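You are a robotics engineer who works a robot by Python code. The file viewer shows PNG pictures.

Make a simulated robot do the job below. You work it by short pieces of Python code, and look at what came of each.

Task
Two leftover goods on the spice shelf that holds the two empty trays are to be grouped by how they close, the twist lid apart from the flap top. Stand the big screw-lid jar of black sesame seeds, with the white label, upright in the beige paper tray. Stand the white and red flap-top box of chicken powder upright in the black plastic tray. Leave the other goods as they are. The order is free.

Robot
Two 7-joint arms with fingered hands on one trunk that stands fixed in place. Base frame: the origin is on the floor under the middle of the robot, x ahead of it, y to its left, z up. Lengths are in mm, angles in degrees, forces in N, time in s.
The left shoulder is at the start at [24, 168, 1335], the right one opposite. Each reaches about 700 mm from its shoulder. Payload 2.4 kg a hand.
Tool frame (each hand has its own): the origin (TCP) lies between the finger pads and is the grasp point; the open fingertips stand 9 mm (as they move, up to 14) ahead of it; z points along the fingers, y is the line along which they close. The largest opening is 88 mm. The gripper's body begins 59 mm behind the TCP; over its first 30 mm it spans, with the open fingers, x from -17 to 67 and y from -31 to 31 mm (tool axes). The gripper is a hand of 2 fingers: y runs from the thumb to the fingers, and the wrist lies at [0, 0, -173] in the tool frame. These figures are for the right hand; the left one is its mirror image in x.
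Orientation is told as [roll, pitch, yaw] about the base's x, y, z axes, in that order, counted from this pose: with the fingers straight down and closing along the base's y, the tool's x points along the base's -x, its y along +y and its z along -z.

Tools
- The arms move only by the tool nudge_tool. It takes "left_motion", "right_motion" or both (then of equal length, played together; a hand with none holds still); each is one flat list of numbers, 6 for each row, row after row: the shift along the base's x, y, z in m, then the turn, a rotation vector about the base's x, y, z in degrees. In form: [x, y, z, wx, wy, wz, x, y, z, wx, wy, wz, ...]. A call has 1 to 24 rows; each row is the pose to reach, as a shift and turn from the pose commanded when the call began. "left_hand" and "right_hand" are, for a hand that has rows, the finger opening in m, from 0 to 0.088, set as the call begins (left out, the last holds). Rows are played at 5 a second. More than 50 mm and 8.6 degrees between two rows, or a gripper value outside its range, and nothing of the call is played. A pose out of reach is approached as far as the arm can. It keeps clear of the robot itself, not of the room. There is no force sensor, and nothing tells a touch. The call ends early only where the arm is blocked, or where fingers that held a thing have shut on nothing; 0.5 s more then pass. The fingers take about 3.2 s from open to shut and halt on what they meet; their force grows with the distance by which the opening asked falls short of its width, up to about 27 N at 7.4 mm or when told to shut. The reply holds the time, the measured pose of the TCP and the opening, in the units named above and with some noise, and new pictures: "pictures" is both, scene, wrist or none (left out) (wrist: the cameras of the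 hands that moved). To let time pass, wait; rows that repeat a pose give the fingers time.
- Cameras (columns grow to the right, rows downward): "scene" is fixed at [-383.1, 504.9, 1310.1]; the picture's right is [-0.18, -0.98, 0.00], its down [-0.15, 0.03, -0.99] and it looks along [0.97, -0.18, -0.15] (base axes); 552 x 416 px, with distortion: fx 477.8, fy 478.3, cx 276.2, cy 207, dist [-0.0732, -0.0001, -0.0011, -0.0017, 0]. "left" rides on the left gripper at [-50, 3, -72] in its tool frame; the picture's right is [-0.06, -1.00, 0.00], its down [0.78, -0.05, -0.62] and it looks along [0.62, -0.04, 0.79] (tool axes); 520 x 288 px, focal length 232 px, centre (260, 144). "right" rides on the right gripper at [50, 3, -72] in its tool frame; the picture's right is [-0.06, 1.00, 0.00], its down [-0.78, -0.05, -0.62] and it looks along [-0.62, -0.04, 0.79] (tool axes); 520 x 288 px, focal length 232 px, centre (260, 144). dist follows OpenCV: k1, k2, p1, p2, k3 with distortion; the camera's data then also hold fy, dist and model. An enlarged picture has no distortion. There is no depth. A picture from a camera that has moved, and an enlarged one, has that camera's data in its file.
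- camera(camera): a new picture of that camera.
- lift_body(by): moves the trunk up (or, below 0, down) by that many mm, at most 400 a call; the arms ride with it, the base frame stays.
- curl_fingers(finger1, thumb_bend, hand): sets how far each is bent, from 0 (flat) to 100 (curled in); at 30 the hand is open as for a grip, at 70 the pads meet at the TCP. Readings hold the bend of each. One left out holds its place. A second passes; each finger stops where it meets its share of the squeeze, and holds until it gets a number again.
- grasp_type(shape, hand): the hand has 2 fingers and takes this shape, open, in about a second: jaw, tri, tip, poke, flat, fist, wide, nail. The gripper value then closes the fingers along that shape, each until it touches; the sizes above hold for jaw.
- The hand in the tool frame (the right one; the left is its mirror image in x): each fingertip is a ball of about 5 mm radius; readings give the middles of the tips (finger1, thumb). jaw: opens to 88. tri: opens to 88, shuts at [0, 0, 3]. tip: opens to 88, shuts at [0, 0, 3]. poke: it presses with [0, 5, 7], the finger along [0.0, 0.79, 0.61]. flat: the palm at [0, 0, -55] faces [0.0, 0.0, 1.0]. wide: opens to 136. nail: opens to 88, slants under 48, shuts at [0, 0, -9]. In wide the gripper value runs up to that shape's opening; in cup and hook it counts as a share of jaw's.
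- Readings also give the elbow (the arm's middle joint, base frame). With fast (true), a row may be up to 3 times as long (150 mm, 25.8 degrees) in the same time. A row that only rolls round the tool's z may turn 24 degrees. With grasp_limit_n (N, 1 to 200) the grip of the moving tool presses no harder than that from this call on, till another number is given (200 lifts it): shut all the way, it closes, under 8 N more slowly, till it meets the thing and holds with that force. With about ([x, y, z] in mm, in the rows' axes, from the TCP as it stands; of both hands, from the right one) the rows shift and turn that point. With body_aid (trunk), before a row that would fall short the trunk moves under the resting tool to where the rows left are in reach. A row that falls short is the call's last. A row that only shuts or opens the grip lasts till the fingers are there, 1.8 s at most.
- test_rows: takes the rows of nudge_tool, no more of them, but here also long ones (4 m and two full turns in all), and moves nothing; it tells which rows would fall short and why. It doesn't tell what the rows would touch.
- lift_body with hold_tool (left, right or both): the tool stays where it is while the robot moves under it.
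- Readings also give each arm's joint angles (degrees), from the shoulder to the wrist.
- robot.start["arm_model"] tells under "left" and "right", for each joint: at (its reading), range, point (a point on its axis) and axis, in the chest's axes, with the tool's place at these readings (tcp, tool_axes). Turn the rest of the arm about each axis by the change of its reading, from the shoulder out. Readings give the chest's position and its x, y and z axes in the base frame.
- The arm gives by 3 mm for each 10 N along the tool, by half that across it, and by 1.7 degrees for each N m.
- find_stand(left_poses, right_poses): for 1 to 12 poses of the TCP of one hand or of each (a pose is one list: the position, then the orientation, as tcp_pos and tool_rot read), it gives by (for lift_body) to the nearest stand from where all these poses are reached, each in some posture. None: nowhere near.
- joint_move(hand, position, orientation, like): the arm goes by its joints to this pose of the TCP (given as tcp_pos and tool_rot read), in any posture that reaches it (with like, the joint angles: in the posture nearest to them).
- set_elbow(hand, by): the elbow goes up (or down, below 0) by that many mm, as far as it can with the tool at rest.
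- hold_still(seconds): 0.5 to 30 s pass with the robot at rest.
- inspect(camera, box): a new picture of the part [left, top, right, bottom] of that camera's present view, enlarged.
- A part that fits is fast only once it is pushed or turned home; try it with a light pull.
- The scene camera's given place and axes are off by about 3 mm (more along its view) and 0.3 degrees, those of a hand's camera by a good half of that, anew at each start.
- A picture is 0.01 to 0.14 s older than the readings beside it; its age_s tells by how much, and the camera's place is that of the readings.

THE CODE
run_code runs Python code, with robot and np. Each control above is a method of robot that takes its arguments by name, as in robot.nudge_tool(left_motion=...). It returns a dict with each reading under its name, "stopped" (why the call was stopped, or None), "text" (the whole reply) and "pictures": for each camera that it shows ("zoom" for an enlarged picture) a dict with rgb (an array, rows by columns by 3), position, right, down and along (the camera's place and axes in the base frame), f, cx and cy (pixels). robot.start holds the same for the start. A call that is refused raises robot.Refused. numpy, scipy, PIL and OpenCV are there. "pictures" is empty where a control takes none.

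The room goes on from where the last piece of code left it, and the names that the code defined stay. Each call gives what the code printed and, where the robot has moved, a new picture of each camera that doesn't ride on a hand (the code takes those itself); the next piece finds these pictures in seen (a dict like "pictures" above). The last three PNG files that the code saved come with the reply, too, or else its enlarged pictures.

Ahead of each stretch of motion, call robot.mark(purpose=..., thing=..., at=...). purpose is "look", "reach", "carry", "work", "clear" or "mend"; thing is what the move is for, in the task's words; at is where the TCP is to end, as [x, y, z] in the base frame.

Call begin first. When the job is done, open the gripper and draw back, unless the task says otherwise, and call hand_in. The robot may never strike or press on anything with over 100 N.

Request:
begin()

```text
The code runs in /workdir/runs/start0.
clock: 0.0
left_tcp_pos: [276.4, 291.0, 1328.8]
left_tool_rot: [0.0, 0.0, 0.0]
left_grip_width: 87.8
left_shape: jaw
left_bend: [30.0, 30.0]
left_fingertips: [[0.2, 48.9, 2.8], [-0.5, -49.5, 3.1]]
left_joint angles: [1.7, 119.6, 18.7, 115.6, 124.8, -92.7, 121.4]
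left_elbow: [45.8, 400.2, 1479.3]
right_tcp_pos: [357.1, 17.1, 1239.2]
right_tool_rot: [-0.1, 0.0, 0.0]
right_grip_width: 87.8
right_shape: jaw
right_bend: [30.0, 30.0]
right_fingertips: [[0.6, 48.5, 3.2], [0.0, -49.4, 2.7]]
right_joint angles: [85.5, 14.3, -66.9, 97.4, 87.1, -112.2, -8.7]
right_elbow: [293.5, -210.1, 1321.8]
trunk travel left (down, up): [-564.0, 286.0]
chest position: [7.4, 1.5, 1335.5]
chest axes: [[0.9998, 0.0002, -0.0192], [-0.0002, 1.0, -0.0013], [0.0192, 0.0013, 0.9998]]
at 0 s; pictures: scene
```

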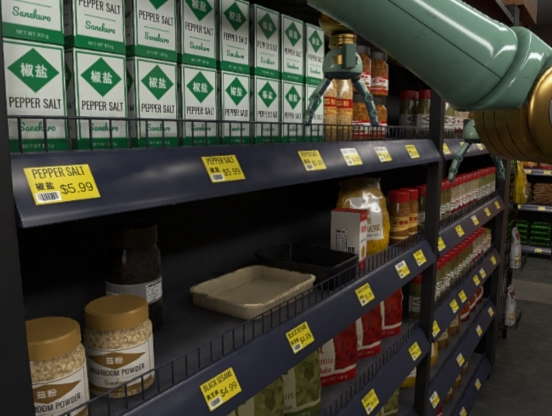

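```python
from PIL import Image
import json
print({k:v for k,v in robot.start.items() if k not in('pictures','text')})
def sv(p,name,s=1):
    im=Image.fromarray(p['rgb'])
    if s!=1: im=im.resize((int(im.width*s),int(im.height*s)),Image.LANCZOS)
    im.save(name)
def cd(p): return {k:v for k,v in p.items() if k!='rgb'}
S0=robot.camera(camera='scene')['pictures']['scene']; print(cd(S0)); sv(S0,'s.png',2)
L0=robot.camera(camera='left')['pictures']['left']; print(cd(L0)); sv(L0,'l.png',2)
R0=robot.camera(camera='right')['pictures']['right']; print(cd(R0)); sv(R0,'r.png',2)
```

```text
{'stopped': None, 'clock': 0.0, 'left_tcp_pos': [276.4, 291.0, 1328.8], 'left_tool_rot': [0.0, 0.0, 0.0], 'left_grip_width': 87.8, 'left_shape': 'jaw', 'left_bend': [30.0, 30.0], 'left_fingertips': [[0.2, 48.9, 2.8], [-0.5, -49.5, 3.1]], 'left_joint angles': [1.7, 119.6, 18.7, 115.6, 124.8, -92.7, 121.4], 'left_elbow': [45.8, 400.2, 1479.3], 'right_tcp_pos': [357.1, 17.1, 1239.2], 'right_tool_rot': [-0.1, 0.0, 0.0], 'right_grip_width': 87.8, 'right_shape': 'jaw', 'right_bend': [30.0, 30.0], 'right_fingertips': [[0.6, 48.5, 3.2], [0.0, -49.4, 2.7]], 'right_joint angles': [85.5, 14.3, -66.9, 97.4, 87.1, -112.2, -8.7], 'right_elbow': [293.5, -210.1, 1321.8], 'trunk travel left (down, up)': [-564.0, 286.0], 'chest position': [7.4, 1.5, 1335.5], 'chest axes': [[0.9998, 0.0002, -0.0192], [-0.0002, 1.0, -0.0013], [0.0192, 0.0013, 0.9998]], 'arm_model': {'left': {'at': [1.66, 119.62, 18.7, 115.64, 124.79, -92.66, 121.41], 'range': [[-66.0, 170.0], [-23.0, 147.0], [-147.0, 147.0], [2.0, 144.0], [-164.0, 164.0], [-115.0, 115.0], [-172.0, 172.0]], 'point': [[16.3, 102.0, 0.5], [16.3, 166.1, 0.6], [15.0, 236.5, 40.7], [37.8, 396.6, 142.9], [116.6, 374.8, 163.9], [261.3, 286.7, 174.7], [262.5, 286.8, 119.8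]], 'axis': [[0.0, -1.0, -0.0013], [0.9995, 0.0, 0.0317], [0.0157, -0.8687, -0.4951], [0.3465, 0.4692, -0.8123], [-0.8523, 0.5191, -0.0637], [-0.5194, -0.8544, -0.0127], [-0.0214, -0.0018, 0.9998]], 'slides': [False, False, False, False, False, False, False], 'tcp': [265.0, 287.0, 1.7], 'tool_axes': [[-0.9998, -0.0019, -0.0214], [-0.0019, 1.0, 0.0018], [0.0214, 0.0018, -0.9998]]}, 'right': {'at': [85.46, 14.32, -66.88, 97.37, 87.12, -112.2, -8.66], 'range': [[-66.0, 170.0], [-23.0, 147.0], [-147.0, 147.0], [2.0, 144.0], [-164.0, 164.0], [-115.0, 115.0], [-172.0, 172.0]], 'point': [[16.3, -105.5, 0.2], [16.3, -169.6, 0.1], [94.7, -189.6, -5.9], [284.6, -212.0, -9.7], [322.2, -142.5, 20.1], [344.5, 12.8, 84.9], [345.6, 12.9, 29.9]], 'axis': [[0.0, -1.0, -0.0013], [-0.0765, 0.0013, -0.9971], [0.9661, -0.2473, -0.0744], [-0.0266, -0.3817, 0.9239], [0.1309, 0.9149, 0.3818], [0.9884, -0.1501, 0.0209], [0.0213, 0.0012, -0.9998]], 'slides': [False, False, False, False, False, False, False], 'tcp': [348.1, 13.0, -88.1], 'tool_axes': [[-0.9998, -0.0005, -0.0213], [-0.0006, 1.0, 0.0012], [0.0213, 0.0012, -0.9998]]}}}
{'position': array([-383.1,  504.9, 1310.1]), 'right': array([-0.1814, -0.9834,  0.    ]), 'down': array([-0.1518,  0.028 , -0.988 ]), 'along': array([ 0.9716, -0.1792, -0.1544]), 'f': 477.8, 'cx': 276.2, 'cy': 207.0, 'fy': 478.3, 'dist': array([-0.0732, -0.0001, -0.0011, -0.0017,  0.    ]), 'model': 'radial', 'age_s': 0.043}
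{'position': array([ 327.4,  293.6, 1400.9]), 'right': array([ 0.0637, -0.9979,  0.001 ]), 'down': array([-0.7848, -0.0495,  0.6177]), 'along': array([-0.6164, -0.0401, -0.7864]), 'f': 232.5, 'cx': 260.0, 'cy': 144.0, 'age_s': 0.04}
{'position': array([ 307.3,   18.6, 1310.1]), 'right': array([ 6.24e-02,  9.98e-01, -8.00e-04]), 'down': array([ 0.7849, -0.0486,  0.6177]), 'along': array([ 0.6165, -0.0391, -0.7864]), 'f': 232.5, 'cx': 260.0, 'cy': 144.0, 'age_s': 0.027}
at 0 s; pictures: s.png, l.png, r.png
```

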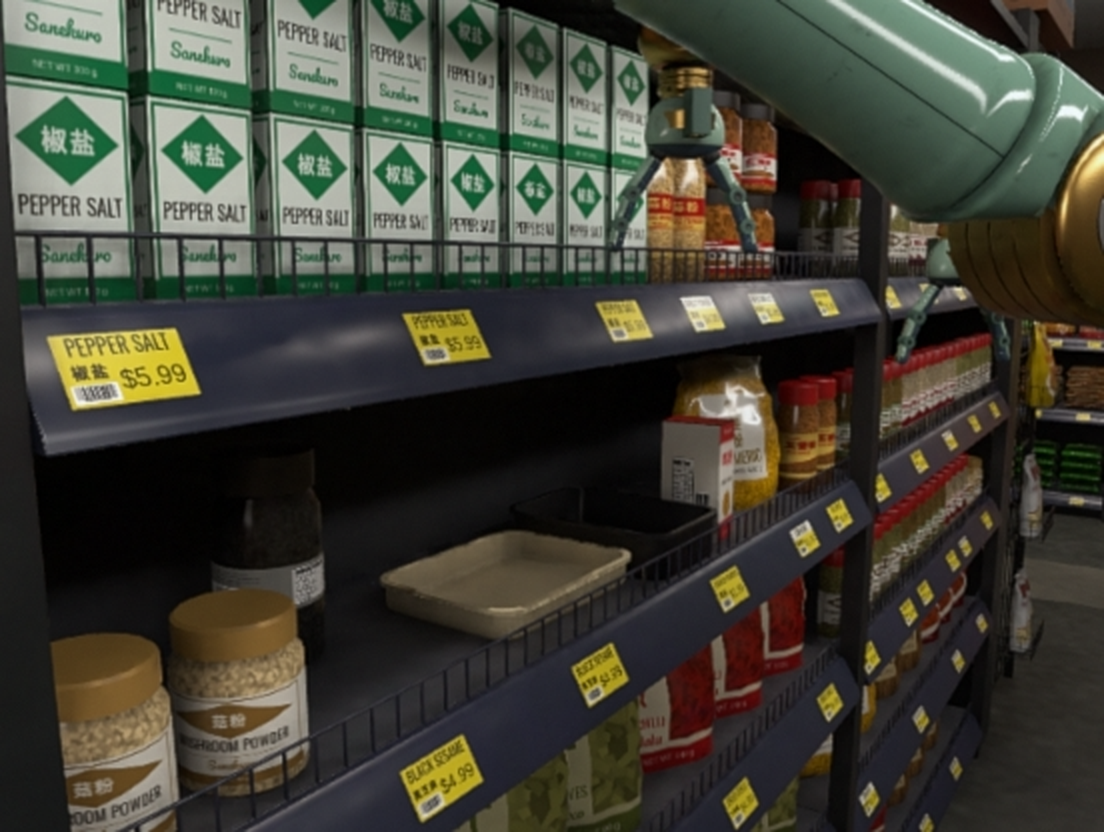

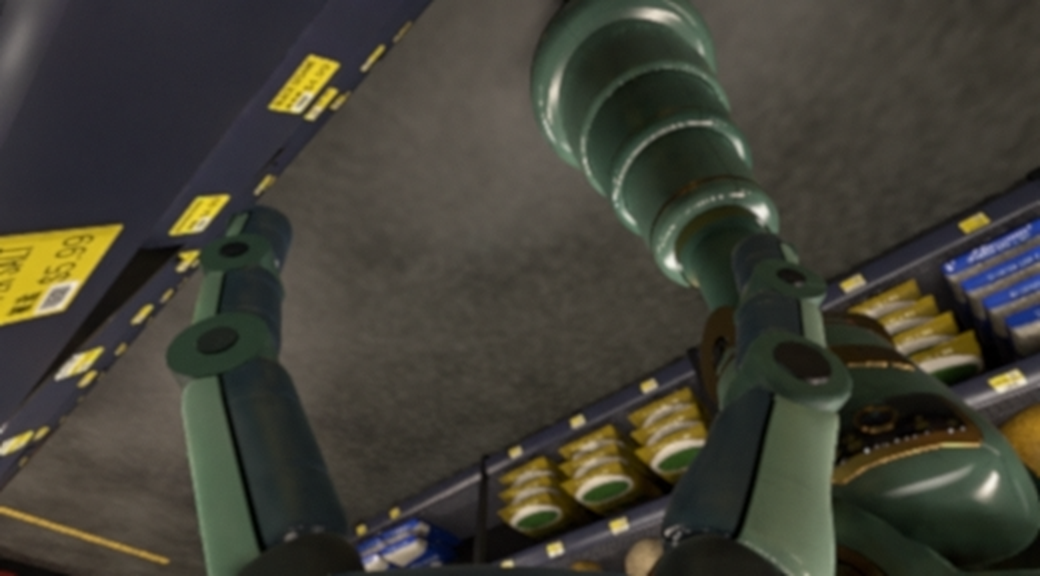

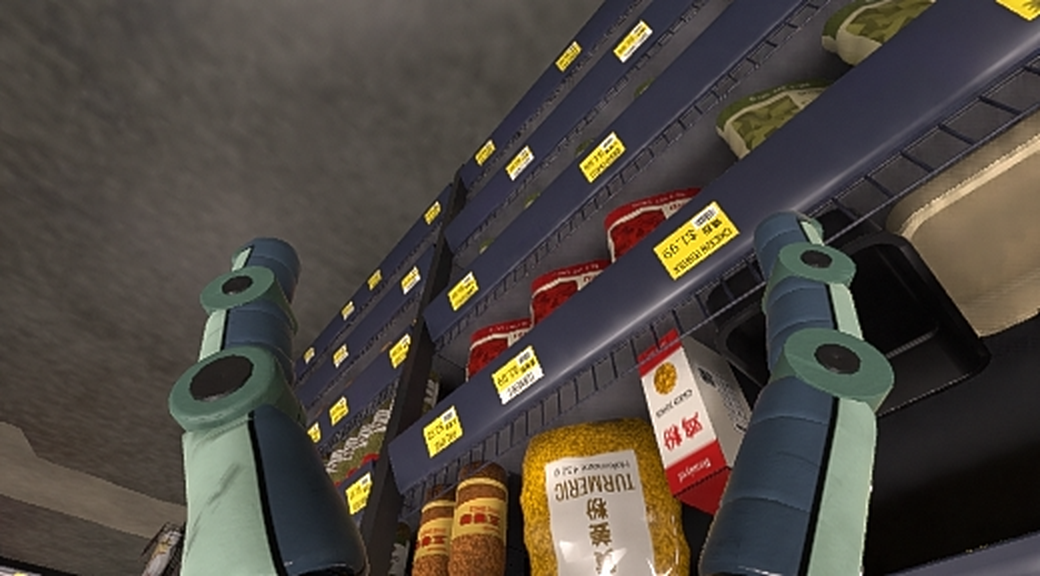

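```python
def zoom(cam,box,name,gamma=1.0,s=1):
    p=robot.inspect(camera=cam,box=box)['pictures']['zoom']
    im=(255*(p['rgb']/255.)**gamma).astype(np.uint8)
    im=Image.fromarray(im)
    if s!=1: im=im.resize((int(im.width*s),int(im.height*s)),Image.LANCZOS)
    im.save(name); print(name,p['rgb'].shape,cd(p)); return p
Z1=zoom('scene',[60,200,220,360],'z1.png',0.55)
Z2=zoom('scene',[180,215,380,345],'z2.png',0.55)
Z3=zoom('scene',[300,165,440,295],'z3.png',0.7)
```

```text
z1.png (417, 552, 3) {'position': array([-383.1,  504.9, 1310.1]), 'right': array([-0.1814, -0.9834,  0.    ]), 'down': array([-0.1518,  0.028 , -0.988 ]), 'along': array([ 0.9716, -0.1792, -0.1544]), 'f': 1218.6, 'cx': 629.4, 'cy': 17.7, 'age_s': 0.043}
z2.png (417, 552, 3) {'position': array([-383.1,  504.9, 1310.1]), 'right': array([-0.1814, -0.9834,  0.    ]), 'down': array([-0.1518,  0.028 , -0.988 ]), 'along': array([ 0.9716, -0.1792, -0.1544]), 'f': 1305.3, 'cx': 264.8, 'cy': 7.0, 'age_s': 0.043}
z3.png (417, 552, 3) {'position': array([-383.1,  504.9, 1310.1]), 'right': array([-0.1814, -0.9834,  0.    ]), 'down': array([-0.1518,  0.028 , -0.988 ]), 'along': array([ 0.9716, -0.1792, -0.1544]), 'f': 1516.7, 'cx': -25.5, 'cy': 134.2, 'age_s': 0.043}
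at 0 s; pictures: z1.png, z2.png, z3.png
```

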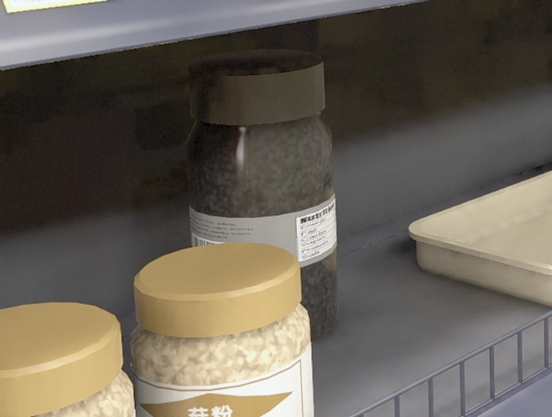

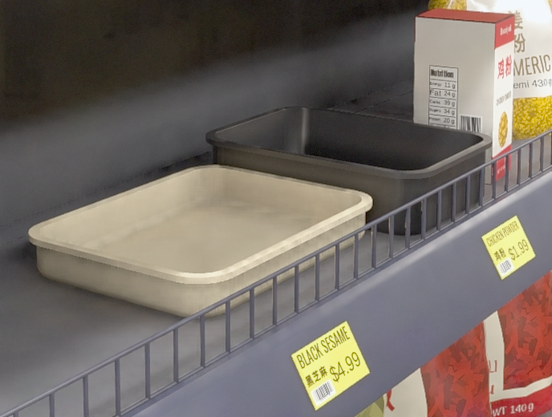

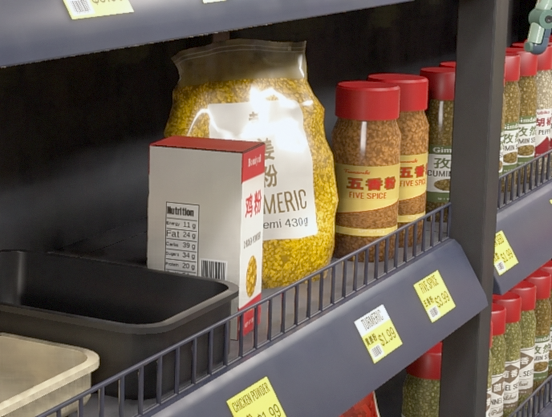

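```python
Z4=zoom('right',[290,130,430,270],'z4.png',0.7,2)
Z5=zoom('right',[340,20,520,220],'z5.png',0.55,2)
Z6=zoom('scene',[315,195,395,275],'z6.png',0.7,2)
```

```text
z4.png (288, 520, 3) {'position': array([ 307.3,   18.6, 1310.1]), 'right': array([ 6.24e-02,  9.98e-01, -8.00e-04]), 'down': array([ 0.7849, -0.0486,  0.6177]), 'along': array([ 0.6165, -0.0391, -0.7864]), 'f': 478.3, 'cx': 54.3, 'cy': 28.8, 'age_s': 0.027}
z5.png (288, 520, 3) {'position': array([ 307.3,   18.6, 1310.1]), 'right': array([ 6.24e-02,  9.98e-01, -8.00e-04]), 'down': array([ 0.7849, -0.0486,  0.6177]), 'along': array([ 0.6165, -0.0391, -0.7864]), 'f': 334.8, 'cx': 145.6, 'cy': 178.6, 'age_s': 0.027}
z6.png (417, 552, 3) {'position': array([-383.1,  504.9, 1310.1]), 'right': array([-0.1814, -0.9834,  0.    ]), 'down': array([-0.1518,  0.028 , -0.988 ]), 'along': array([ 0.9716, -0.1792, -0.1544]), 'f': 2475.9, 'cx': -134.9, 'cy': 62.2, 'age_s': 0.043}
at 0 s; pictures: z4.png, z5.png, z6.png
```

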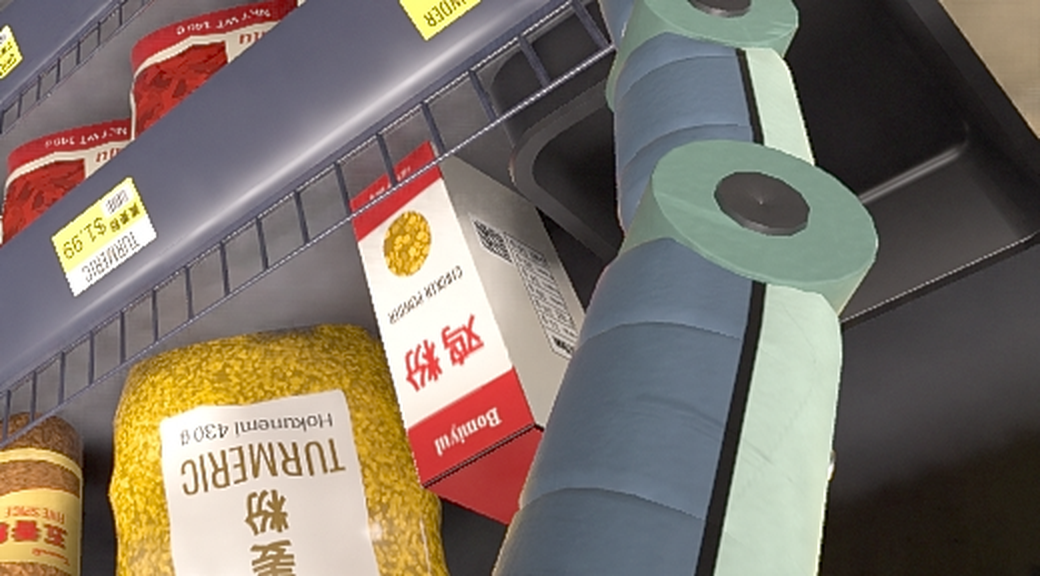

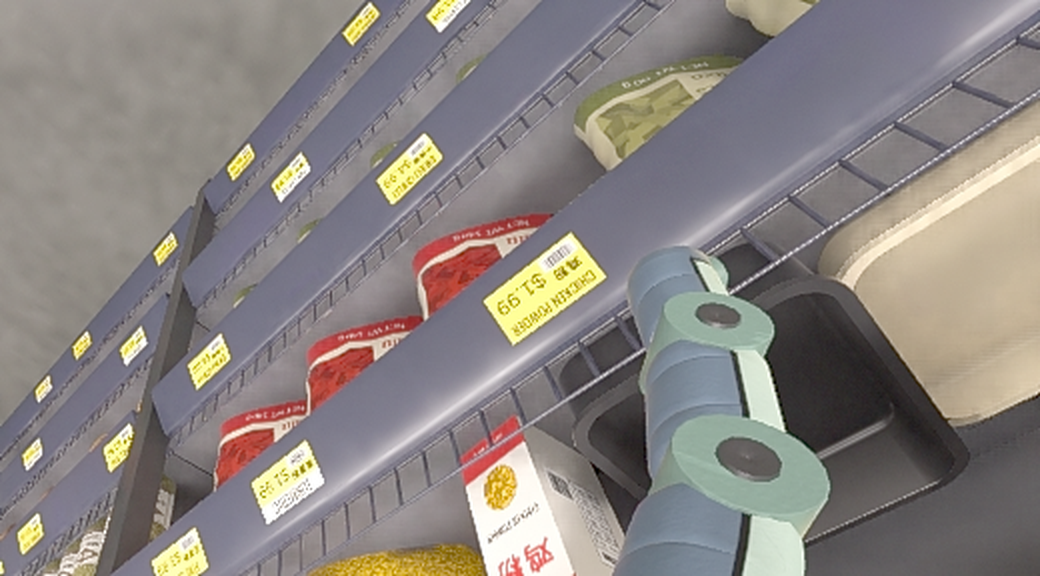

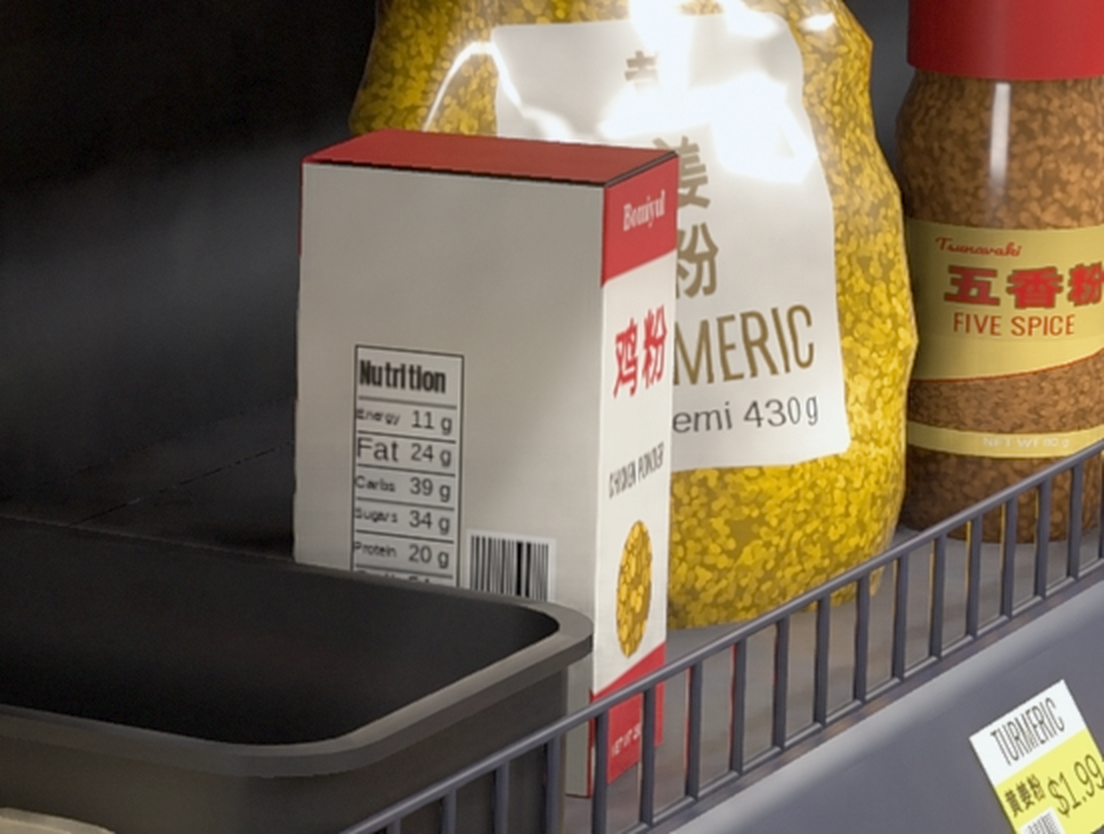

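```python
import cv2
np.set_printoptions(precision=1,suppress=True,linewidth=150)
def ray(p,u,v,s=1):
    u=(u+0.5)/s-0.5; v=(v+0.5)/s-0.5
    if 'dist' in p:
        K=np.array([[p['f'],0,p['cx']],[0,p['fy'],p['cy']],[0,0,1]])
        x,y=cv2.undistortPoints(np.array([[[u,v]]],float),K,np.array(p['dist']))[0,0]
    else: x=(u-p['cx'])/p['f']; y=(v-p['cy'])/p['f']
    d=p['right']*x+p['down']*y+p['along']
    return np.array(p['position'],float),d/np.linalg.norm(d)
def tri(*rays):
    A=sum(np.eye(3)-np.outer(d,d) for o,d in rays); b=sum((np.eye(3)-np.outer(d,d))@o for o,d in rays)
    X=np.linalg.solve(A,b)
    return X,np.array([np.linalg.norm(np.cross(X-o,d)) for o,d in rays])
def onz(r,z): o,d=r; return o+d*(z-o[2])/d[2]
def proj(p,X,s=1):
    X=np.atleast_2d(X)-p['position']; c=np.stack([X@p['right'],X@p['down'],X@p['along']],1)
    if 'dist' in p:
        K=np.array([[p['f'],0,p['cx']],[0,p['fy'],p['cy']],[0,0,1]])
        uv=cv2.projectPoints(c,np.zeros(3),np.zeros(3),K,np.array(p['dist']))[0][:,0]
    else: uv=c[:,:2]/c[:,2:]*p['f']+[p['cx'],p['cy']]
    return (uv+0.5)*s-0.5
P={}
for n,a,b in [('boxTL',ray(Z6,605,186,2),ray(Z4,533,427,2)),('boxTR',ray(Z6,678,153,2),ray(Z4,422,487,2)),('boxBL',ray(Z6,590,797,2),ray(Z4,431,142,2)),
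 ('boxredL',ray(Z6,602,283,2),ray(Z4,514,368,2)),('boxredR',ray(Z6,675,247,2),ray(Z4,407,429,2)),
 ('tagTL',ray(Z2,481,236),ray(Z5,607,277,2)),('tagTR',ray(Z2,516,215),ray(Z5,514,345,2)),('tagBR',ray(Z2,535,256),ray(Z5,483,298,2)),('tagBL',ray(Z2,502,281),ray(Z5,572,233,2)),
 ('t2TL',ray(Z3,354,321),ray(Z4,158,238,2)),('t2TR',ray(Z3,383,304),ray(Z4,76,297,2)),('t2BR',ray(Z3,402,343),ray(Z4,52,239,2)),('t2BL',ray(Z3,374,363),ray(Z4,131,177,2)),
 ('t3TL',ray(Z3,413,285),ray(R0,463,437,2)),('t3TR',ray(Z3,437,270),ray(R0,432,459,2)),('t3BR',ray(Z3,455,305),ray(R0,424,428,2)),('t3BL',ray(Z3,432,322),ray(R0,453,406,2))]:
    P[n],e=tri(a,b); print(n,P[n],e)
```

```text
boxTL [ 600.2  136.7 1137.7] [2.6 2.6]
boxTR [ 636.7  106.2 1137.9] [2.4 2.4]
boxBL [ 598.5  137.9 1004.6] [3.1 3.1]
boxredL [ 598.9  137.3 1116.9] [2.4 2.4]
boxredR [ 636.3  106.3 1116.6] [2. 2.]
tagTL [509.  177.8 992.2] [2.1 2.1]
tagTR [553.1 133.4 991.9] [2.3 2.3]
tagBR [540.  121.2 961.4] [1.3 1.3]
tagBL [497.  165.8 961.2] [3. 3.]
t2TL [668.8  18.2 991.8] [2.5 2.5]
t2TR [713.1 -26.3 991.2] [2.6 2.6]
t2BR [702.  -38.9 961.1] [2. 2.]
t2BL [656.7   6.1 961.3] [2.2 2.2]
t3TL [770.5 -79.9 989.9] [3.2 3.2]
t3TR [ 813.7 -124.   990. ] [3. 3.]
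t3BR [ 791.3 -132.6  962.8] [0.8 0.8]
t3BL [752.1 -90.9 961.1] [1.3 1.3]
at 0 s; pictures: none, as the robot has not moved
```

```python
Z7=zoom('scene',[0,100,180,236],'z7.png',0.6,2)
Z8=zoom('scene',[380,115,470,183],'z8.png',0.6,2)
Z9=zoom('scene',[380,215,470,283],'z9.png',0.6,2)
```

```text
z7.png (417, 552, 3) {'position': array([-383.1,  504.9, 1310.1]), 'right': array([-0.2, -1. ,  0. ]), 'down': array([-0.2,  0. , -1. ]), 'along': array([ 1. , -0.2, -0.2]), 'f': 1408.8, 'cx': 836.1, 'cy': 326.2, 'age_s': 0.043}
z8.png (417, 552, 3) {'position': array([-383.1,  504.9, 1310.1]), 'right': array([-0.2, -1. ,  0. ]), 'down': array([-0.2,  0. , -1. ]), 'along': array([ 1. , -0.2, -0.2]), 'f': 2839.6, 'cx': -620.1, 'cy': 557.3, 'age_s': 0.043}
z9.png (417, 552, 3) {'position': array([-383.1,  504.9, 1310.1]), 'right': array([-0.2, -1. ,  0. ]), 'down': array([-0.2,  0. , -1. ]), 'along': array([ 1. , -0.2, -0.2]), 'f': 2842.2, 'cx': -620.6, 'cy': -45.2, 'age_s': 0.043}
at 0 s; pictures: z7.png, z8.png, z9.png
```

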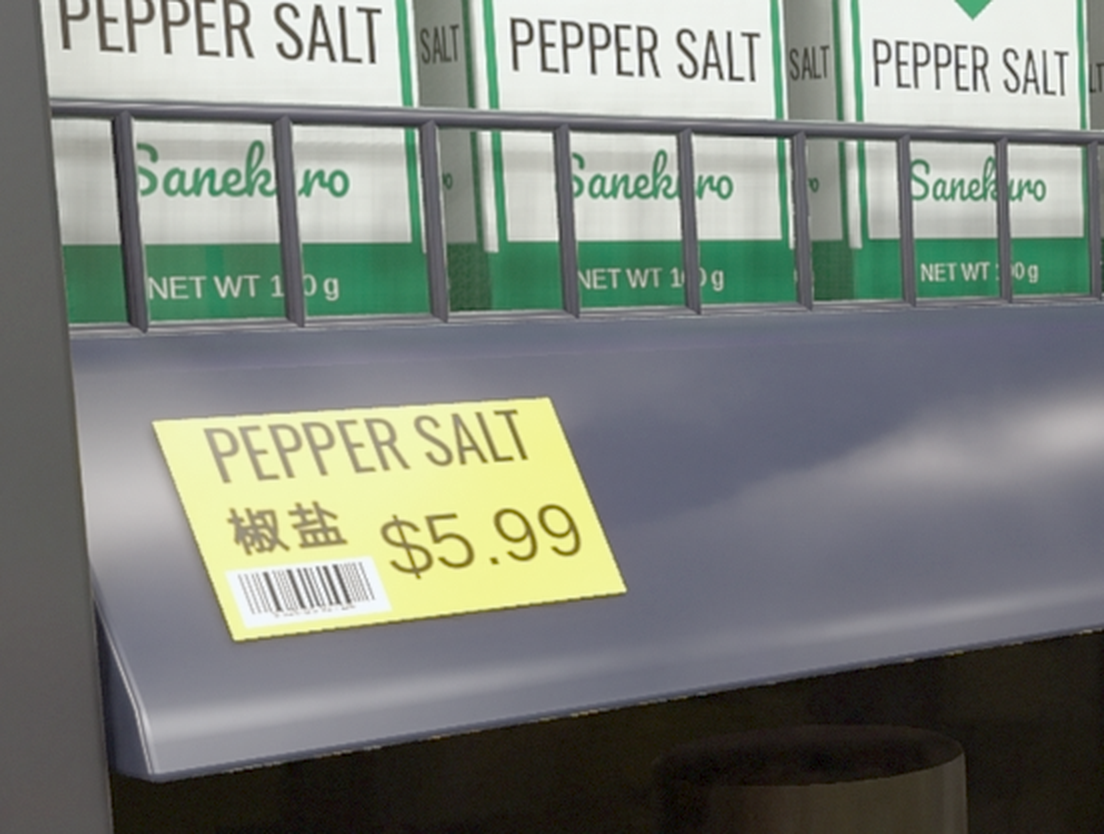

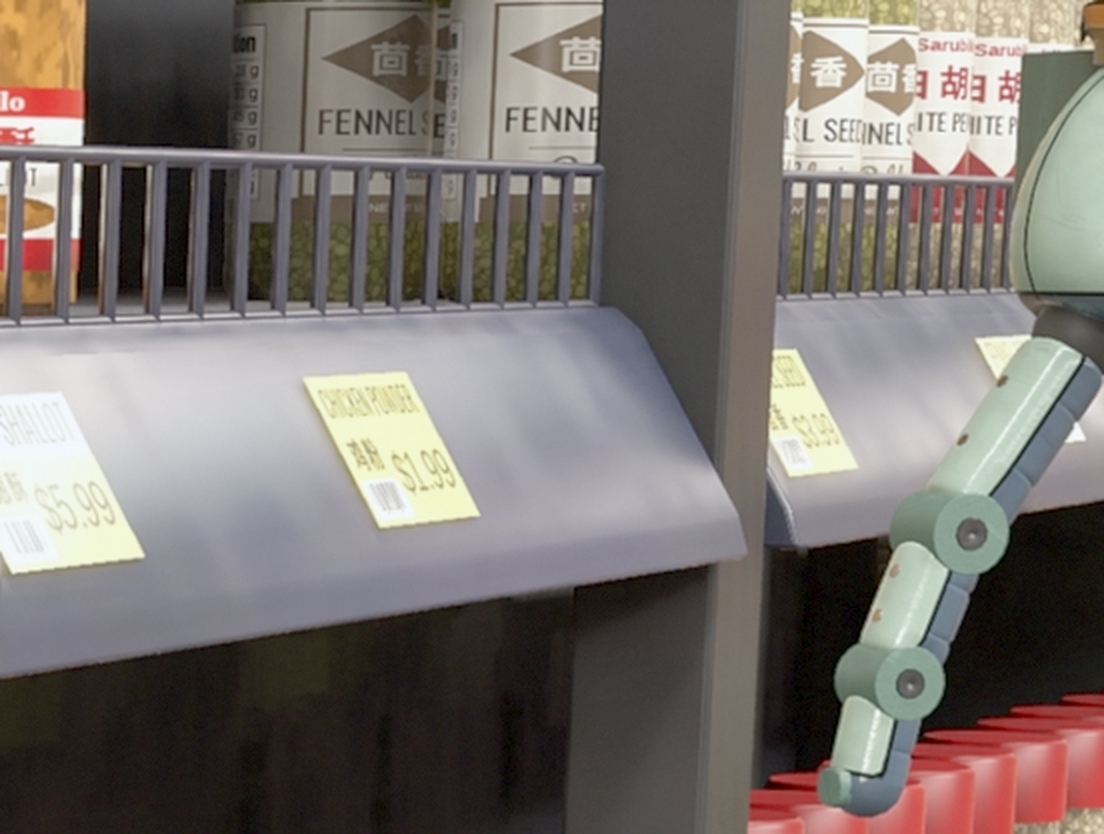

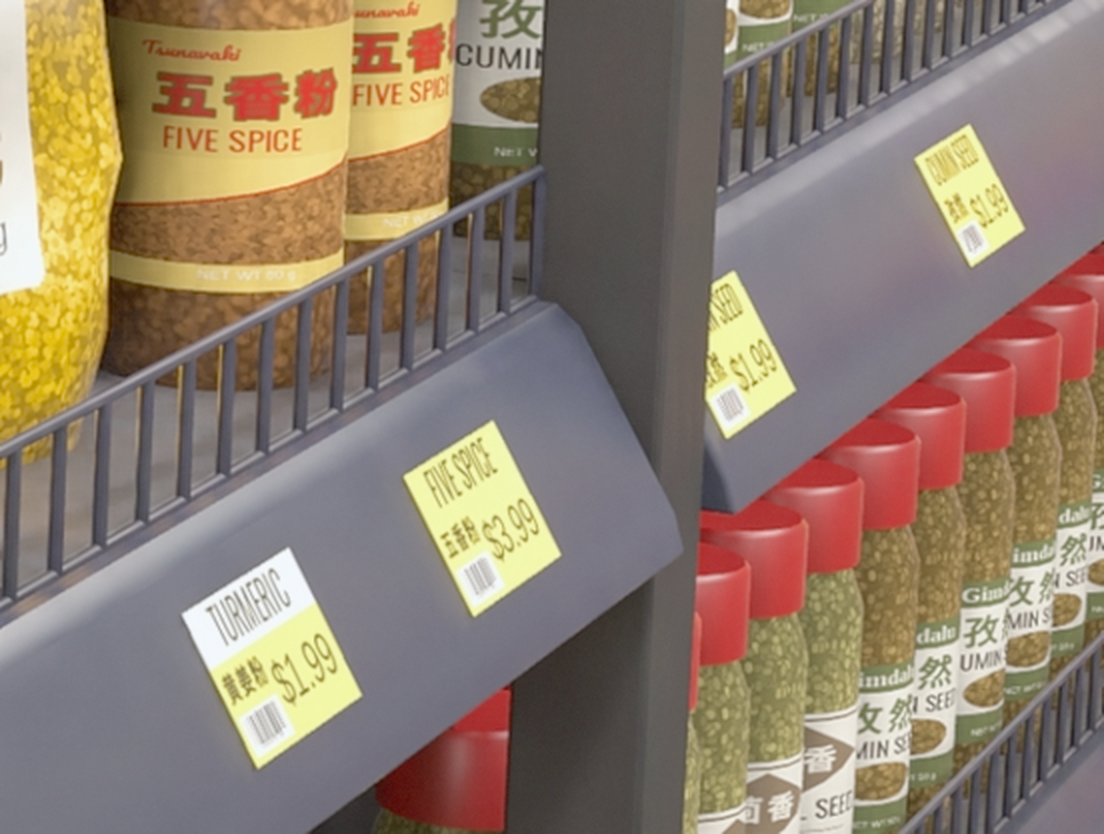

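```python
def plane(*rs):
    D=np.array([d for o,d in rs]); n=np.linalg.svd(D)[2][-1]; return rs[0][0],n
def hdir(pl):
    d=np.cross(pl[1],[0,0,1]); d/=np.linalg.norm(d); d*=np.sign(d[0]); return np.degrees(np.arctan2(d[1],d[0]))
pa=plane(ray(Z9,541,172,2),ray(Z9,0,452,2),ray(Z2,0,415),ray(Z1,552,313),ray(Z1,352,416))
pb=plane(ray(Z4,0,445,2),ray(Z4,610,48,2),ray(Z5,1036,97,2))
pc=plane(ray(Z7,155,781,2),ray(Z7,1100,629,2),ray(Z8,746,555,2),ray(Z8,0,678,2))
print(hdir(pa),hdir(pb),hdir(pc))
d=np.cross(pa[1],pb[1]); d/=np.linalg.norm(d); print(d*1000)
ang=np.radians(-45)
U=np.array([np.cos(ang),np.sin(ang),0]); V=np.array([-np.sin(ang),np.cos(ang),0]); Zv=np.array([0,0,1.])
M=np.array([U,V,Zv])
def toS(X): return np.asarray(X)@M.T
def toB(X): return np.asarray(X,float)@M
def onS(r,ax,val):
    o,d=toS(r[0]),toS(r[1]); return o+d*(val-o[ax])/d[ax]
for k in P: print(k,toS(P[k]))
for u in (0,300,600):
    X=np.linalg.solve(np.array([pa[1],pb[1],U]),[pa[1]@pa[0],pb[1]@pb[0],u]); print('rail',toS(X))
print('cam',toS(S0['position']),toS(R0['position']),toS(L0['position']))
```

```text
-45.28152448247191 -45.49199146454236 -45.36522455289891
[ 695.8 -718.2    7.2]
boxTL [ 327.7  521.1 1137.7]
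boxTR [ 375.1  525.3 1137.9]
boxBL [ 325.7  520.7 1004.6]
boxredL [ 326.4  520.6 1116.9]
boxredR [ 374.8  525.1 1116.6]
tagTL [234.2 485.7 992.2]
tagTR [296.8 485.4 991.9]
tagBR [296.1 467.5 961.4]
tagBL [234.2 468.7 961.2]
t2TL [460.  485.8 991.8]
t2TR [522.8 485.6 991.2]
t2BR [523.9 468.8 961.1]
t2BL [460.1 468.7 961.3]
t3TL [601.3 488.3 989.9]
t3TR [663.1 487.7 990. ]
t3BR [653.3 465.8 962.8]
t3BL [596.1 467.6 961.1]
rail [  -0.   526.8 1017.1]
rail [ 300.   522.  1019.3]
rail [ 600.   517.3 1021.4]
cam [-627.9   86.1 1310.1] [ 204.1  230.4 1310.1] [  23.9  439.1 1400.9]
at 0 s; pictures: none, as the robot has not moved
```

```python
from scipy.spatial.transform import Rotation as Rot
from scipy.optimize import least_squares
pairs=[('boxTL',ray(Z6,605,186,2),ray(Z4,533,427,2)),('boxTR',ray(Z6,678,153,2),ray(Z4,422,487,2)),('boxBL',ray(Z6,590,797,2),ray(Z4,431,142,2)),
 ('boxredL',ray(Z6,602,283,2),ray(Z4,514,368,2)),('boxredR',ray(Z6,675,247,2),ray(Z4,407,429,2)),
 ('tagTL',ray(Z2,481,236),ray(Z5,607,277,2)),('tagTR',ray(Z2,516,215),ray(Z5,514,345,2)),('tagBR',ray(Z2,535,256),ray(Z5,483,298,2)),('tagBL',ray(Z2,502,281),ray(Z5,572,233,2)),
 ('t2TL',ray(Z9,182,612,2),ray(Z4,158,238,2)),('t2TR',ray(Z9,289,547,2),ray(Z4,76,297,2)),('t2BR',ray(Z9,362,697,2),ray(Z4,52,239,2)),('t2BL',ray(Z9,257,769,2),ray(Z4,131,177,2))]
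def corr(r,x): return r[0]+x[:3],Rot.from_rotvec(np.radians(x[3:6])).apply(r[1])
def res(x):
    out=list(x[:3]/3)+list(x[3:6]/0.25)+list(x[6:9]/1.7)+list(x[9:]/0.15)
    for n,a,b in pairs:
        a=corr(a,x[:6]); b=corr(b,x[6:]); nn=np.cross(a[1],b[1]); out.append((a[0]-b[0])@nn/np.linalg.norm(nn)/0.7)
    return out
xs=least_squares(res,np.zeros(12)).x; print(np.round(xs,2).tolist())
sc=lambda *a: corr(ray(*a),xs[:6]); rc=lambda *a: corr(ray(*a),xs[6:])
for n,a,b in pairs:
    X,e=tri(corr(a,xs[:6]),corr(b,xs[6:])); print(n,toS(X),e)
zf=1002
print('rail foot Z9',onS(sc(Z9,535,297,2),2,zf),onS(sc(Z9,10,597,2),2,zf),'right',onS(rc(Z4,424,106,2),2,zf),onS(rc(Z4,120,315,2),2,zf))
for v in (500,505):
    print('rail top',onS(sc(Z9,541,172,2),1,v),onS(sc(Z2,0,415),1,v),onS(rc(Z4,610,48,2),1,v))
ue=onS(sc(Z9,535,297,2),2,zf)[0]
print('lower lip',onS(sc(Z9,683,551,2),0,ue),onS(sc(Z9,556,304,2),0,ue))
print('upper lip',onS(sc(Z8,746,555,2),0,ue),onS(sc(Z8,615,308,2),0,ue),onS(sc(Z8,600,170,2),0,ue))
vl=onS(sc(Z8,746,555,2),0,ue)[1]
print('upper lip left',onS(sc(Z7,155,781,2),1,vl))
print('box back top',onS(sc(Z6,302,161,2),2,1136),onS(sc(Z6,385,129,2),2,1136),onS(sc(Z6,605,186,2),2,1136),onS(sc(Z6,678,153,2),2,1136))
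print('jar bottom right',onS(sc(Z1,338,322),2,zf),onS(sc(Z1,313,340),2,zf))
print('mush bottom',onS(sc(S0,245,797,2),2,zf),onS(sc(S0,309,755,2),2,zf))
print('beige bottom',onS(sc(Z2,38,270),2,zf),onS(sc(Z2,190,318),2,zf),onS(sc(Z2,366,232),2,zf))
print('black bottom',onS(sc(Z2,400,236),2,zf),onS(sc(Z2,482,203),2,zf))
```

```text
[0.58, 0.48, 1.14, 0.05, -0.16, 0.06, -0.19, -0.15, -0.37, -0.04, 0.02, 0.0]
boxTL [ 327.5  521.9 1139.3] [0.2 0.2]
boxTR [ 374.8  526.1 1139.5] [0.1 0.1]
boxBL [ 325.   521.  1006.8] [0.7 0.7]
boxredL [ 326.1  521.2 1118.5] [0. 0.]
boxredR [ 374.3  525.7 1118.3] [0.4 0.4]
tagTL [233.8 486.  994.3] [0.2 0.2]
tagTR [296.1 485.6 994.3] [0. 0.]
tagBR [295.3 467.7 964. ] [1. 1.]
tagBL [233.7 469.  963.5] [0.7 0.7]
t2TL [458.3 485.8 994.4] [0.2 0.2]
t2TR [520.4 485.6 994.1] [0.1 0.1]
t2BR [521.8 468.8 963.6] [0.1 0.1]
t2BL [458.  468.5 964.3] [0.1 0.1]
rail foot Z9 [ 755.4  507.5 1002. ] [ 423.1  508.3 1002. ] right [ 316.2  507.2 1002. ] [ 508.7  505.9 1002. ]
rail top [ 730.9  500.  1038.5] [-240.1  500.  1040.1] [ 241.8  500.  1040.2]
rail top [ 747.4  505.  1035.2] [-235.4  505.  1036.9] [ 242.5  505.  1035.2]
lower lip [755.4 468.4 943.2] [ 755.4  502.2 1000.9]
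upper lip [ 755.4  467.9 1237.1] [ 755.4  501.7 1295.1] [ 755.4  506.8 1327.8]
upper lip left [-436.8  467.9 1236.6]
box back top [ 338.2  599.6 1136. ] [ 390.3  605.8 1136. ] [ 344.8  529.6 1136. ] [ 395.5  535.2 1136. ]
jar bottom right [-126.3  659.  1002. ] [-154.1  650.5 1002. ]
mush bottom [-307.1  530.9 1002. ] [-250.3  538.9 1002. ]
beige bottom [ -20.2  692.8 1002. ] [ -28.4  556.7 1002. ] [ 173.8  550.3 1002. ]
black bottom [ 180.   525.3 1002. ] [ 286.9  510.6 1002. ]
at 0 s; pictures: none, as the robot has not moved
```

```python
Z10=zoom('scene',[85,215,185,340],'z10.png',0.45,2)
Z11=zoom('scene',[185,245,325,335],'z11.png',0.6,2)
Z12=zoom('scene',[250,225,370,305],'z12.png',0.45,2)
```

```text
z10.png (417, 552, 3) {'position': array([-383.1,  504.9, 1310.1]), 'right': array([-0.2, -1. ,  0. ]), 'down': array([-0.2,  0. , -1. ]), 'along': array([ 1. , -0.2, -0.2]), 'f': 1565.5, 'cx': 744.0, 'cy': -26.3, 'age_s': 0.043}
z11.png (417, 552, 3) {'position': array([-383.1,  504.9, 1310.1]), 'right': array([-0.2, -1. ,  0. ]), 'down': array([-0.2,  0. , -1. ]), 'along': array([ 1. , -0.2, -0.2]), 'f': 1869.7, 'cx': 359.3, 'cy': -118.0, 'age_s': 0.043}
z12.png (417, 552, 3) {'position': array([-383.1,  504.9, 1310.1]), 'right': array([-0.2, -1. ,  0. ]), 'down': array([-0.2,  0. , -1. ]), 'along': array([ 1. , -0.2, -0.2]), 'f': 2183.8, 'cx': 119.9, 'cy': -58.1, 'age_s': 0.043}
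at 0 s; pictures: z10.png, z11.png, z12.png
```

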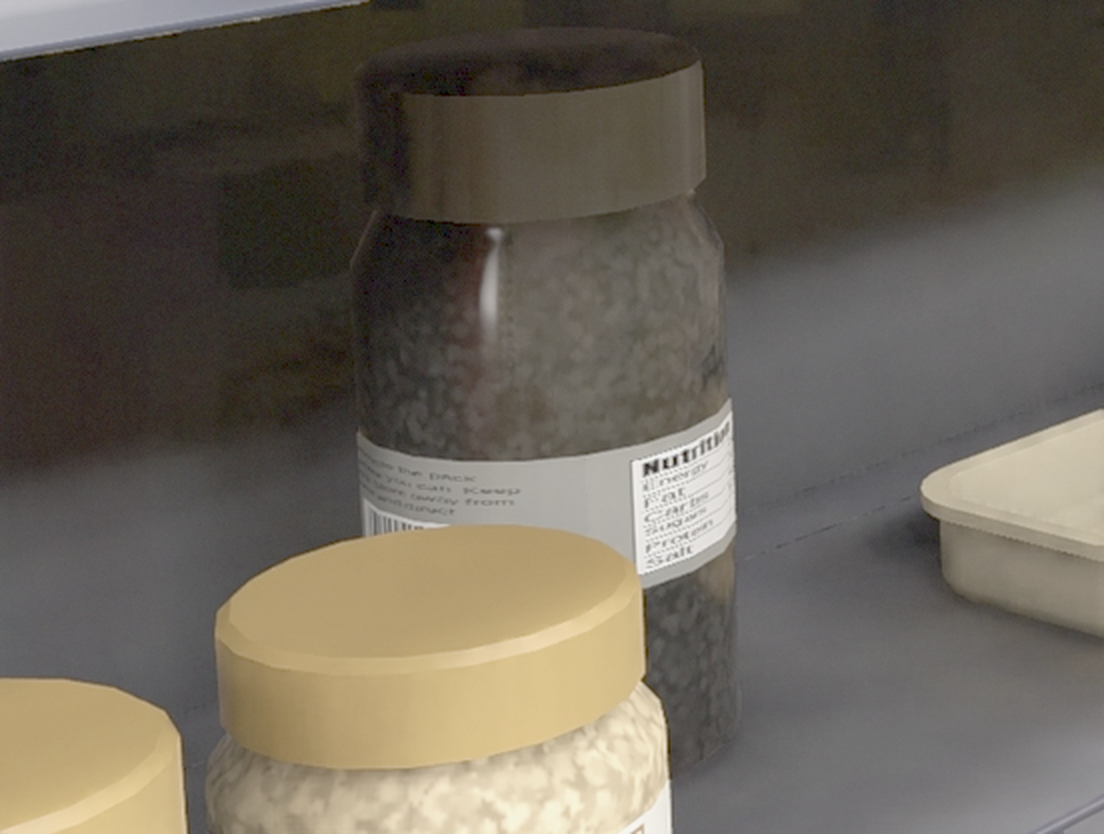

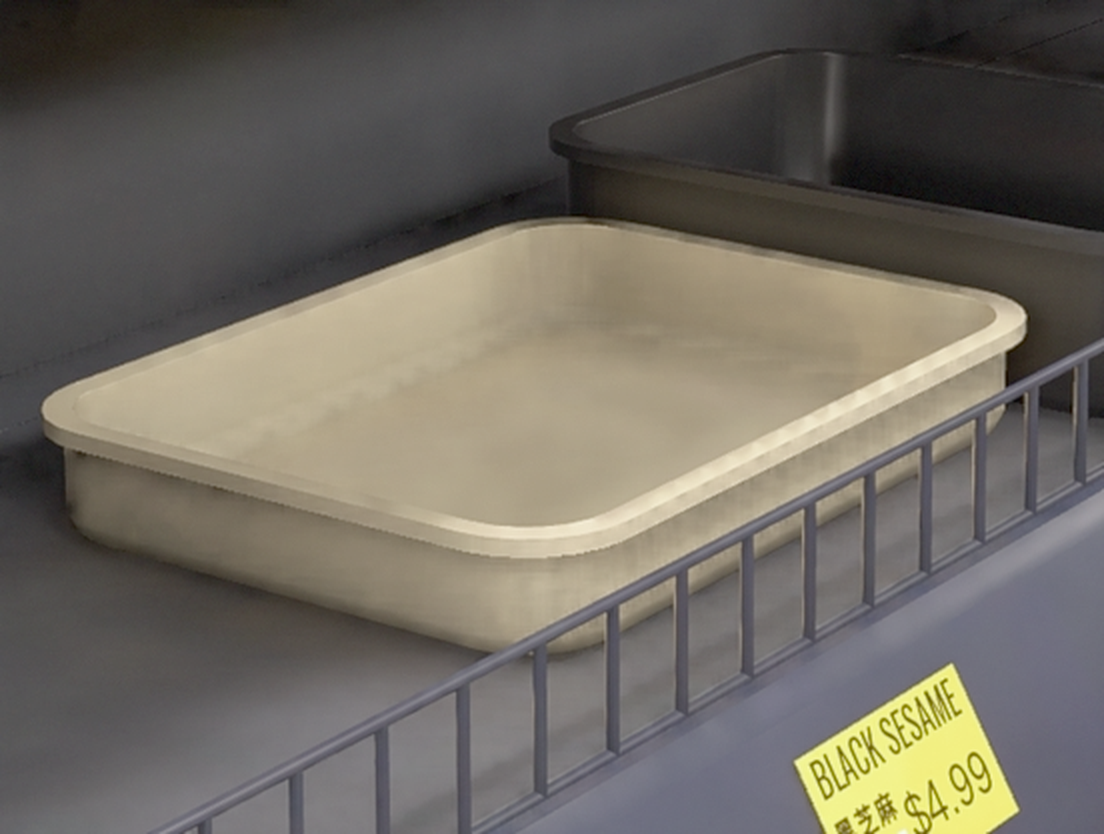

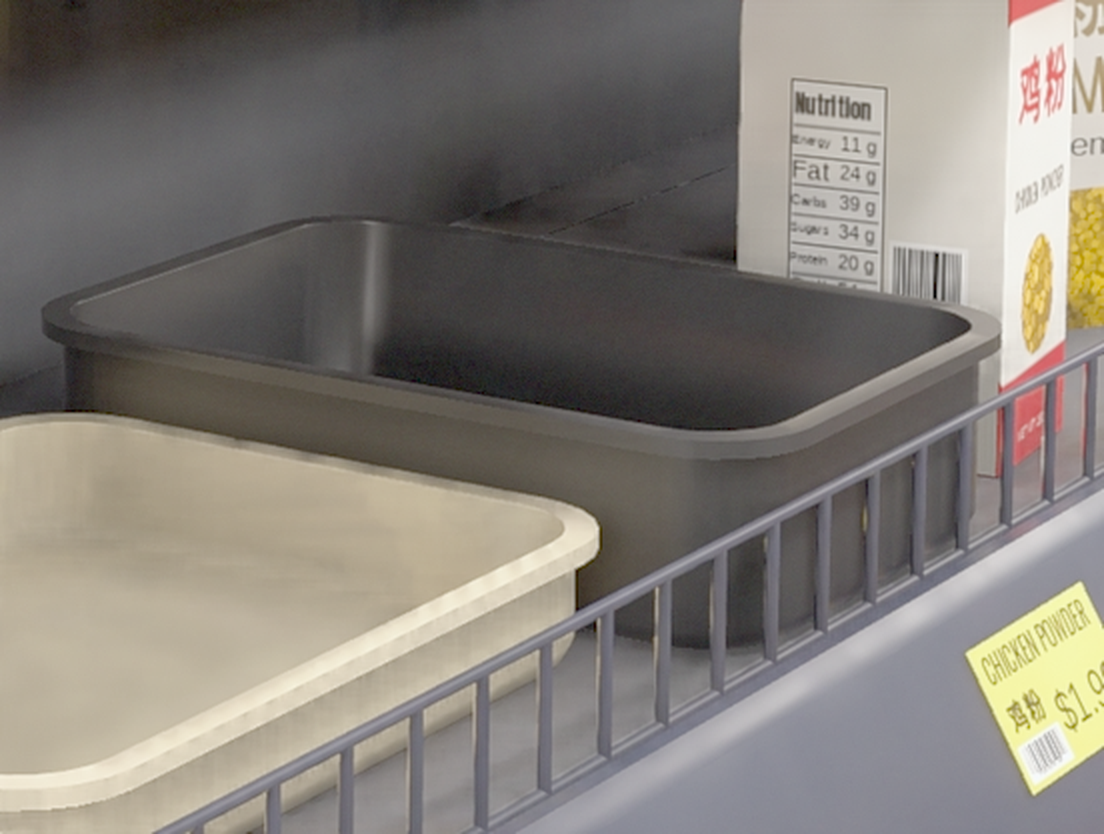

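```python
zf=1005
def rr(p,x):
    cu,cv,a,b,th,r=x
    c,s=np.cos(np.radians(th)),np.sin(np.radians(th)); d=p[:2]-[cu,cv]
    q=np.abs([d[0]*c+d[1]*s,-d[0]*s+d[1]*c])-[a/2-r,b/2-r]
    return np.linalg.norm(np.maximum(q,0))+min(max(q),0)-r
bei=[sc(Z11,*p,2) for p in [(42,410),(62,389),(280,304),(500,226),(570,216),(800,254),(980,290),(1026,318),(800,444),(620,527),(540,542),(440,531),(240,477),(70,432)]]+[rc(Z5,*p,2) for p in [(850,263),(1036,137),(950,196),(975,422),(1036,397)]]
blk=[sc(Z12,*p,2) for p in [(42,315),(65,294),(180,257),(290,222),(350,215),(600,248),(940,299),(1000,328),(900,387),(800,433),(720,443),(620,431),(350,383),(80,336)]]+[rc(Z5,*p,2) for p in [(573,435),(600,397),(780,287),(820,277),(860,303),(910,378),(968,460),(945,487),(810,545),(620,490)]]
for rs,x0 in ((bei,[60,610,200,150,0,20,1035]),(blk,[230,600,120,180,0,20,1055])):
    o=least_squares(lambda x:[rr(onS(r,2,x[6]),x[:6]) for r in rs],x0); print(o.x,o.fun)
def circ(r,c,R,z): return np.linalg.norm(onS(r,2,z)[:2]-c)-R
def tang(r,c,R):
    o,d=toS(r[0])[:2],toS(r[1])[:2]; d=d/np.linalg.norm(d); w=c-o; return abs(d[0]*w[1]-d[1]*w[0])-R
def fj(x):
    c=x[:2]
    return [tang(sc(Z10,*p,2),c,x[2]) for p in [(352,290),(357,440),(361,520),(724,270),(733,420),(741,680)]]+[circ(sc(Z10,*p,2),c,x[2]-2,zf+1) for p in [(675,777),(715,753)]]+[circ(sc(Z10,*p,2),c,x[3],x[4]) for p in [(410,93),(520,96),(640,82),(700,60),(357,74)]]+[tang(sc(Z10,*p,2),c,x[3]) for p in [(704,120),(360,140)]]
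o=least_squares(fj,[-150,680,42,39,1165]); print('jar',o.x,o.fun); J=o.x
def zat(r,c,R):
    o,d=toS(r[0]),toS(r[1]); w=o[:2]-c; a=d[:2]@d[:2]; b=w@d[:2]; t=(-b-np.sqrt(max(b*b-a*(w@w-R*R),0)))/a; return o+t*d
print('lid bottom',zat(sc(Z10,530,221,2),J[:2],J[3]),'shoulder',zat(sc(Z10,723,245,2),J[:2],J[2]-1),'label top',zat(sc(Z10,540,461,2),J[:2],J[2]))
def fm(x):
    c=x[:2]
    return [tang(sc(Z10,*p,2),c,x[2]) for p in [(207,810),(668,770)]]+[circ(sc(S0,*p,2),c,x[2]-2,zf+1) for p in [(245,797)]]+[circ(sc(Z10,*p,2),c,x[3],x[4]) for p in [(216,635),(300,670),(440,668),(580,634),(641,580)]]+[tang(sc(Z10,*p,2),c,x[3]) for p in [(218,680),(644,630)]]
o=least_squares(fm,[-280,560,42,39,1125]); print('mush',o.x,o.fun)
print('back wall',onS(sc(Z11,5,428,2),2,zf),onS(sc(Z11,5,376,2),2,zf),onS(sc(Z11,550,182,2),2,zf),onS(sc(Z12,700,180,2),2,zf))
```

```text
[  60.3  610.3  212.8  165.5    0.2   30.8 1035. ] [-0.2 -1.2  0.  -0.8  2.   0.1 -1.1 -0.7  0.4 -0.7  1.5  1.  -0.5 -1.   0.1  1.2 -1.2 -0.5  1.5]
[ 230.5  599.9  142.2  202.8   -0.2   27.1 1054.9] [-0.7  0.2 -0.6 -0.9  0.7 -0.1  0.8 -2.  -0.4 -0.6  0.3 -0.4  0.   1.2 -0.9  2.3  0.5  0.6 -0.6 -1.8  0.8  2.3 -1.3  0.5]
jar [-160.1  683.7   42.7   38.7 1172.6] [-0.4  0.4  0.5 -0.4  0.3 -0.2  0.1 -0.2 -0.4  0.4 -0.1  0.2 -0.2  0.3 -0.1]
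lid bottom [-185.4  654.4 1143.9] shoulder [-128.3  655.8 1126.3] label top [-188.1  651.5 1089.1]
mush [-288.1  555.4   40.1   36.9 1108.1] [ 0.  -0.  -0.   0.1 -0.  -0.2  0.3 -0.1 -0.  -0. ]
back wall [  11.4  745.8 1005. ] [  41.1  775.8 1005. ] [ 275.8  775.1 1005. ] [ 581.5  743.1 1005. ]
at 0 s; pictures: none, as the robot has not moved
```

```python
R00=np.diag([-1.,1,-1])
def rpy2R(e): return Rot.from_euler('xyz',e,degrees=True).as_matrix()@R00
def R2rpy(R): return Rot.from_matrix(R@R00.T).as_euler('xyz',degrees=True)
def toolR(hand,yaw,pitch,roll=0):
    # yaw: base heading of fingers, pitch: degrees below level; camera up at roll 0
    R=Rot.from_euler('xyz',[0,-(90-pitch),yaw],degrees=True).as_matrix()@R00
    return R@Rot.from_euler('z',roll+(180 if hand=='right' else 0),degrees=True).as_matrix()
def pose(hand,s,yaw,pitch,roll=0): return [float(a) for a in list(toB(s))+list(R2rpy(toolR(hand,yaw,pitch,roll)))]
for nm,kw in [('L jar',dict(left_poses=[pose('left',[-160,684,1105],45,5),pose('left',[-160,450,1120],45,5),pose('left',[60,610,1110],45,5)])),
              ('L box',dict(left_poses=[pose('left',[348,555,1105],48,5),pose('left',[230,590,1110],45,5)])),
              ('R box',dict(right_poses=[pose('right',[348,555,1105],48,5),pose('right',[230,590,1110],45,5)]))]:
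    print(nm,robot.find_stand(**kw)['text'])
```

```text
L jar by: 0.0
L box by: None
R box by: None
at 0 s; pictures: scene
```

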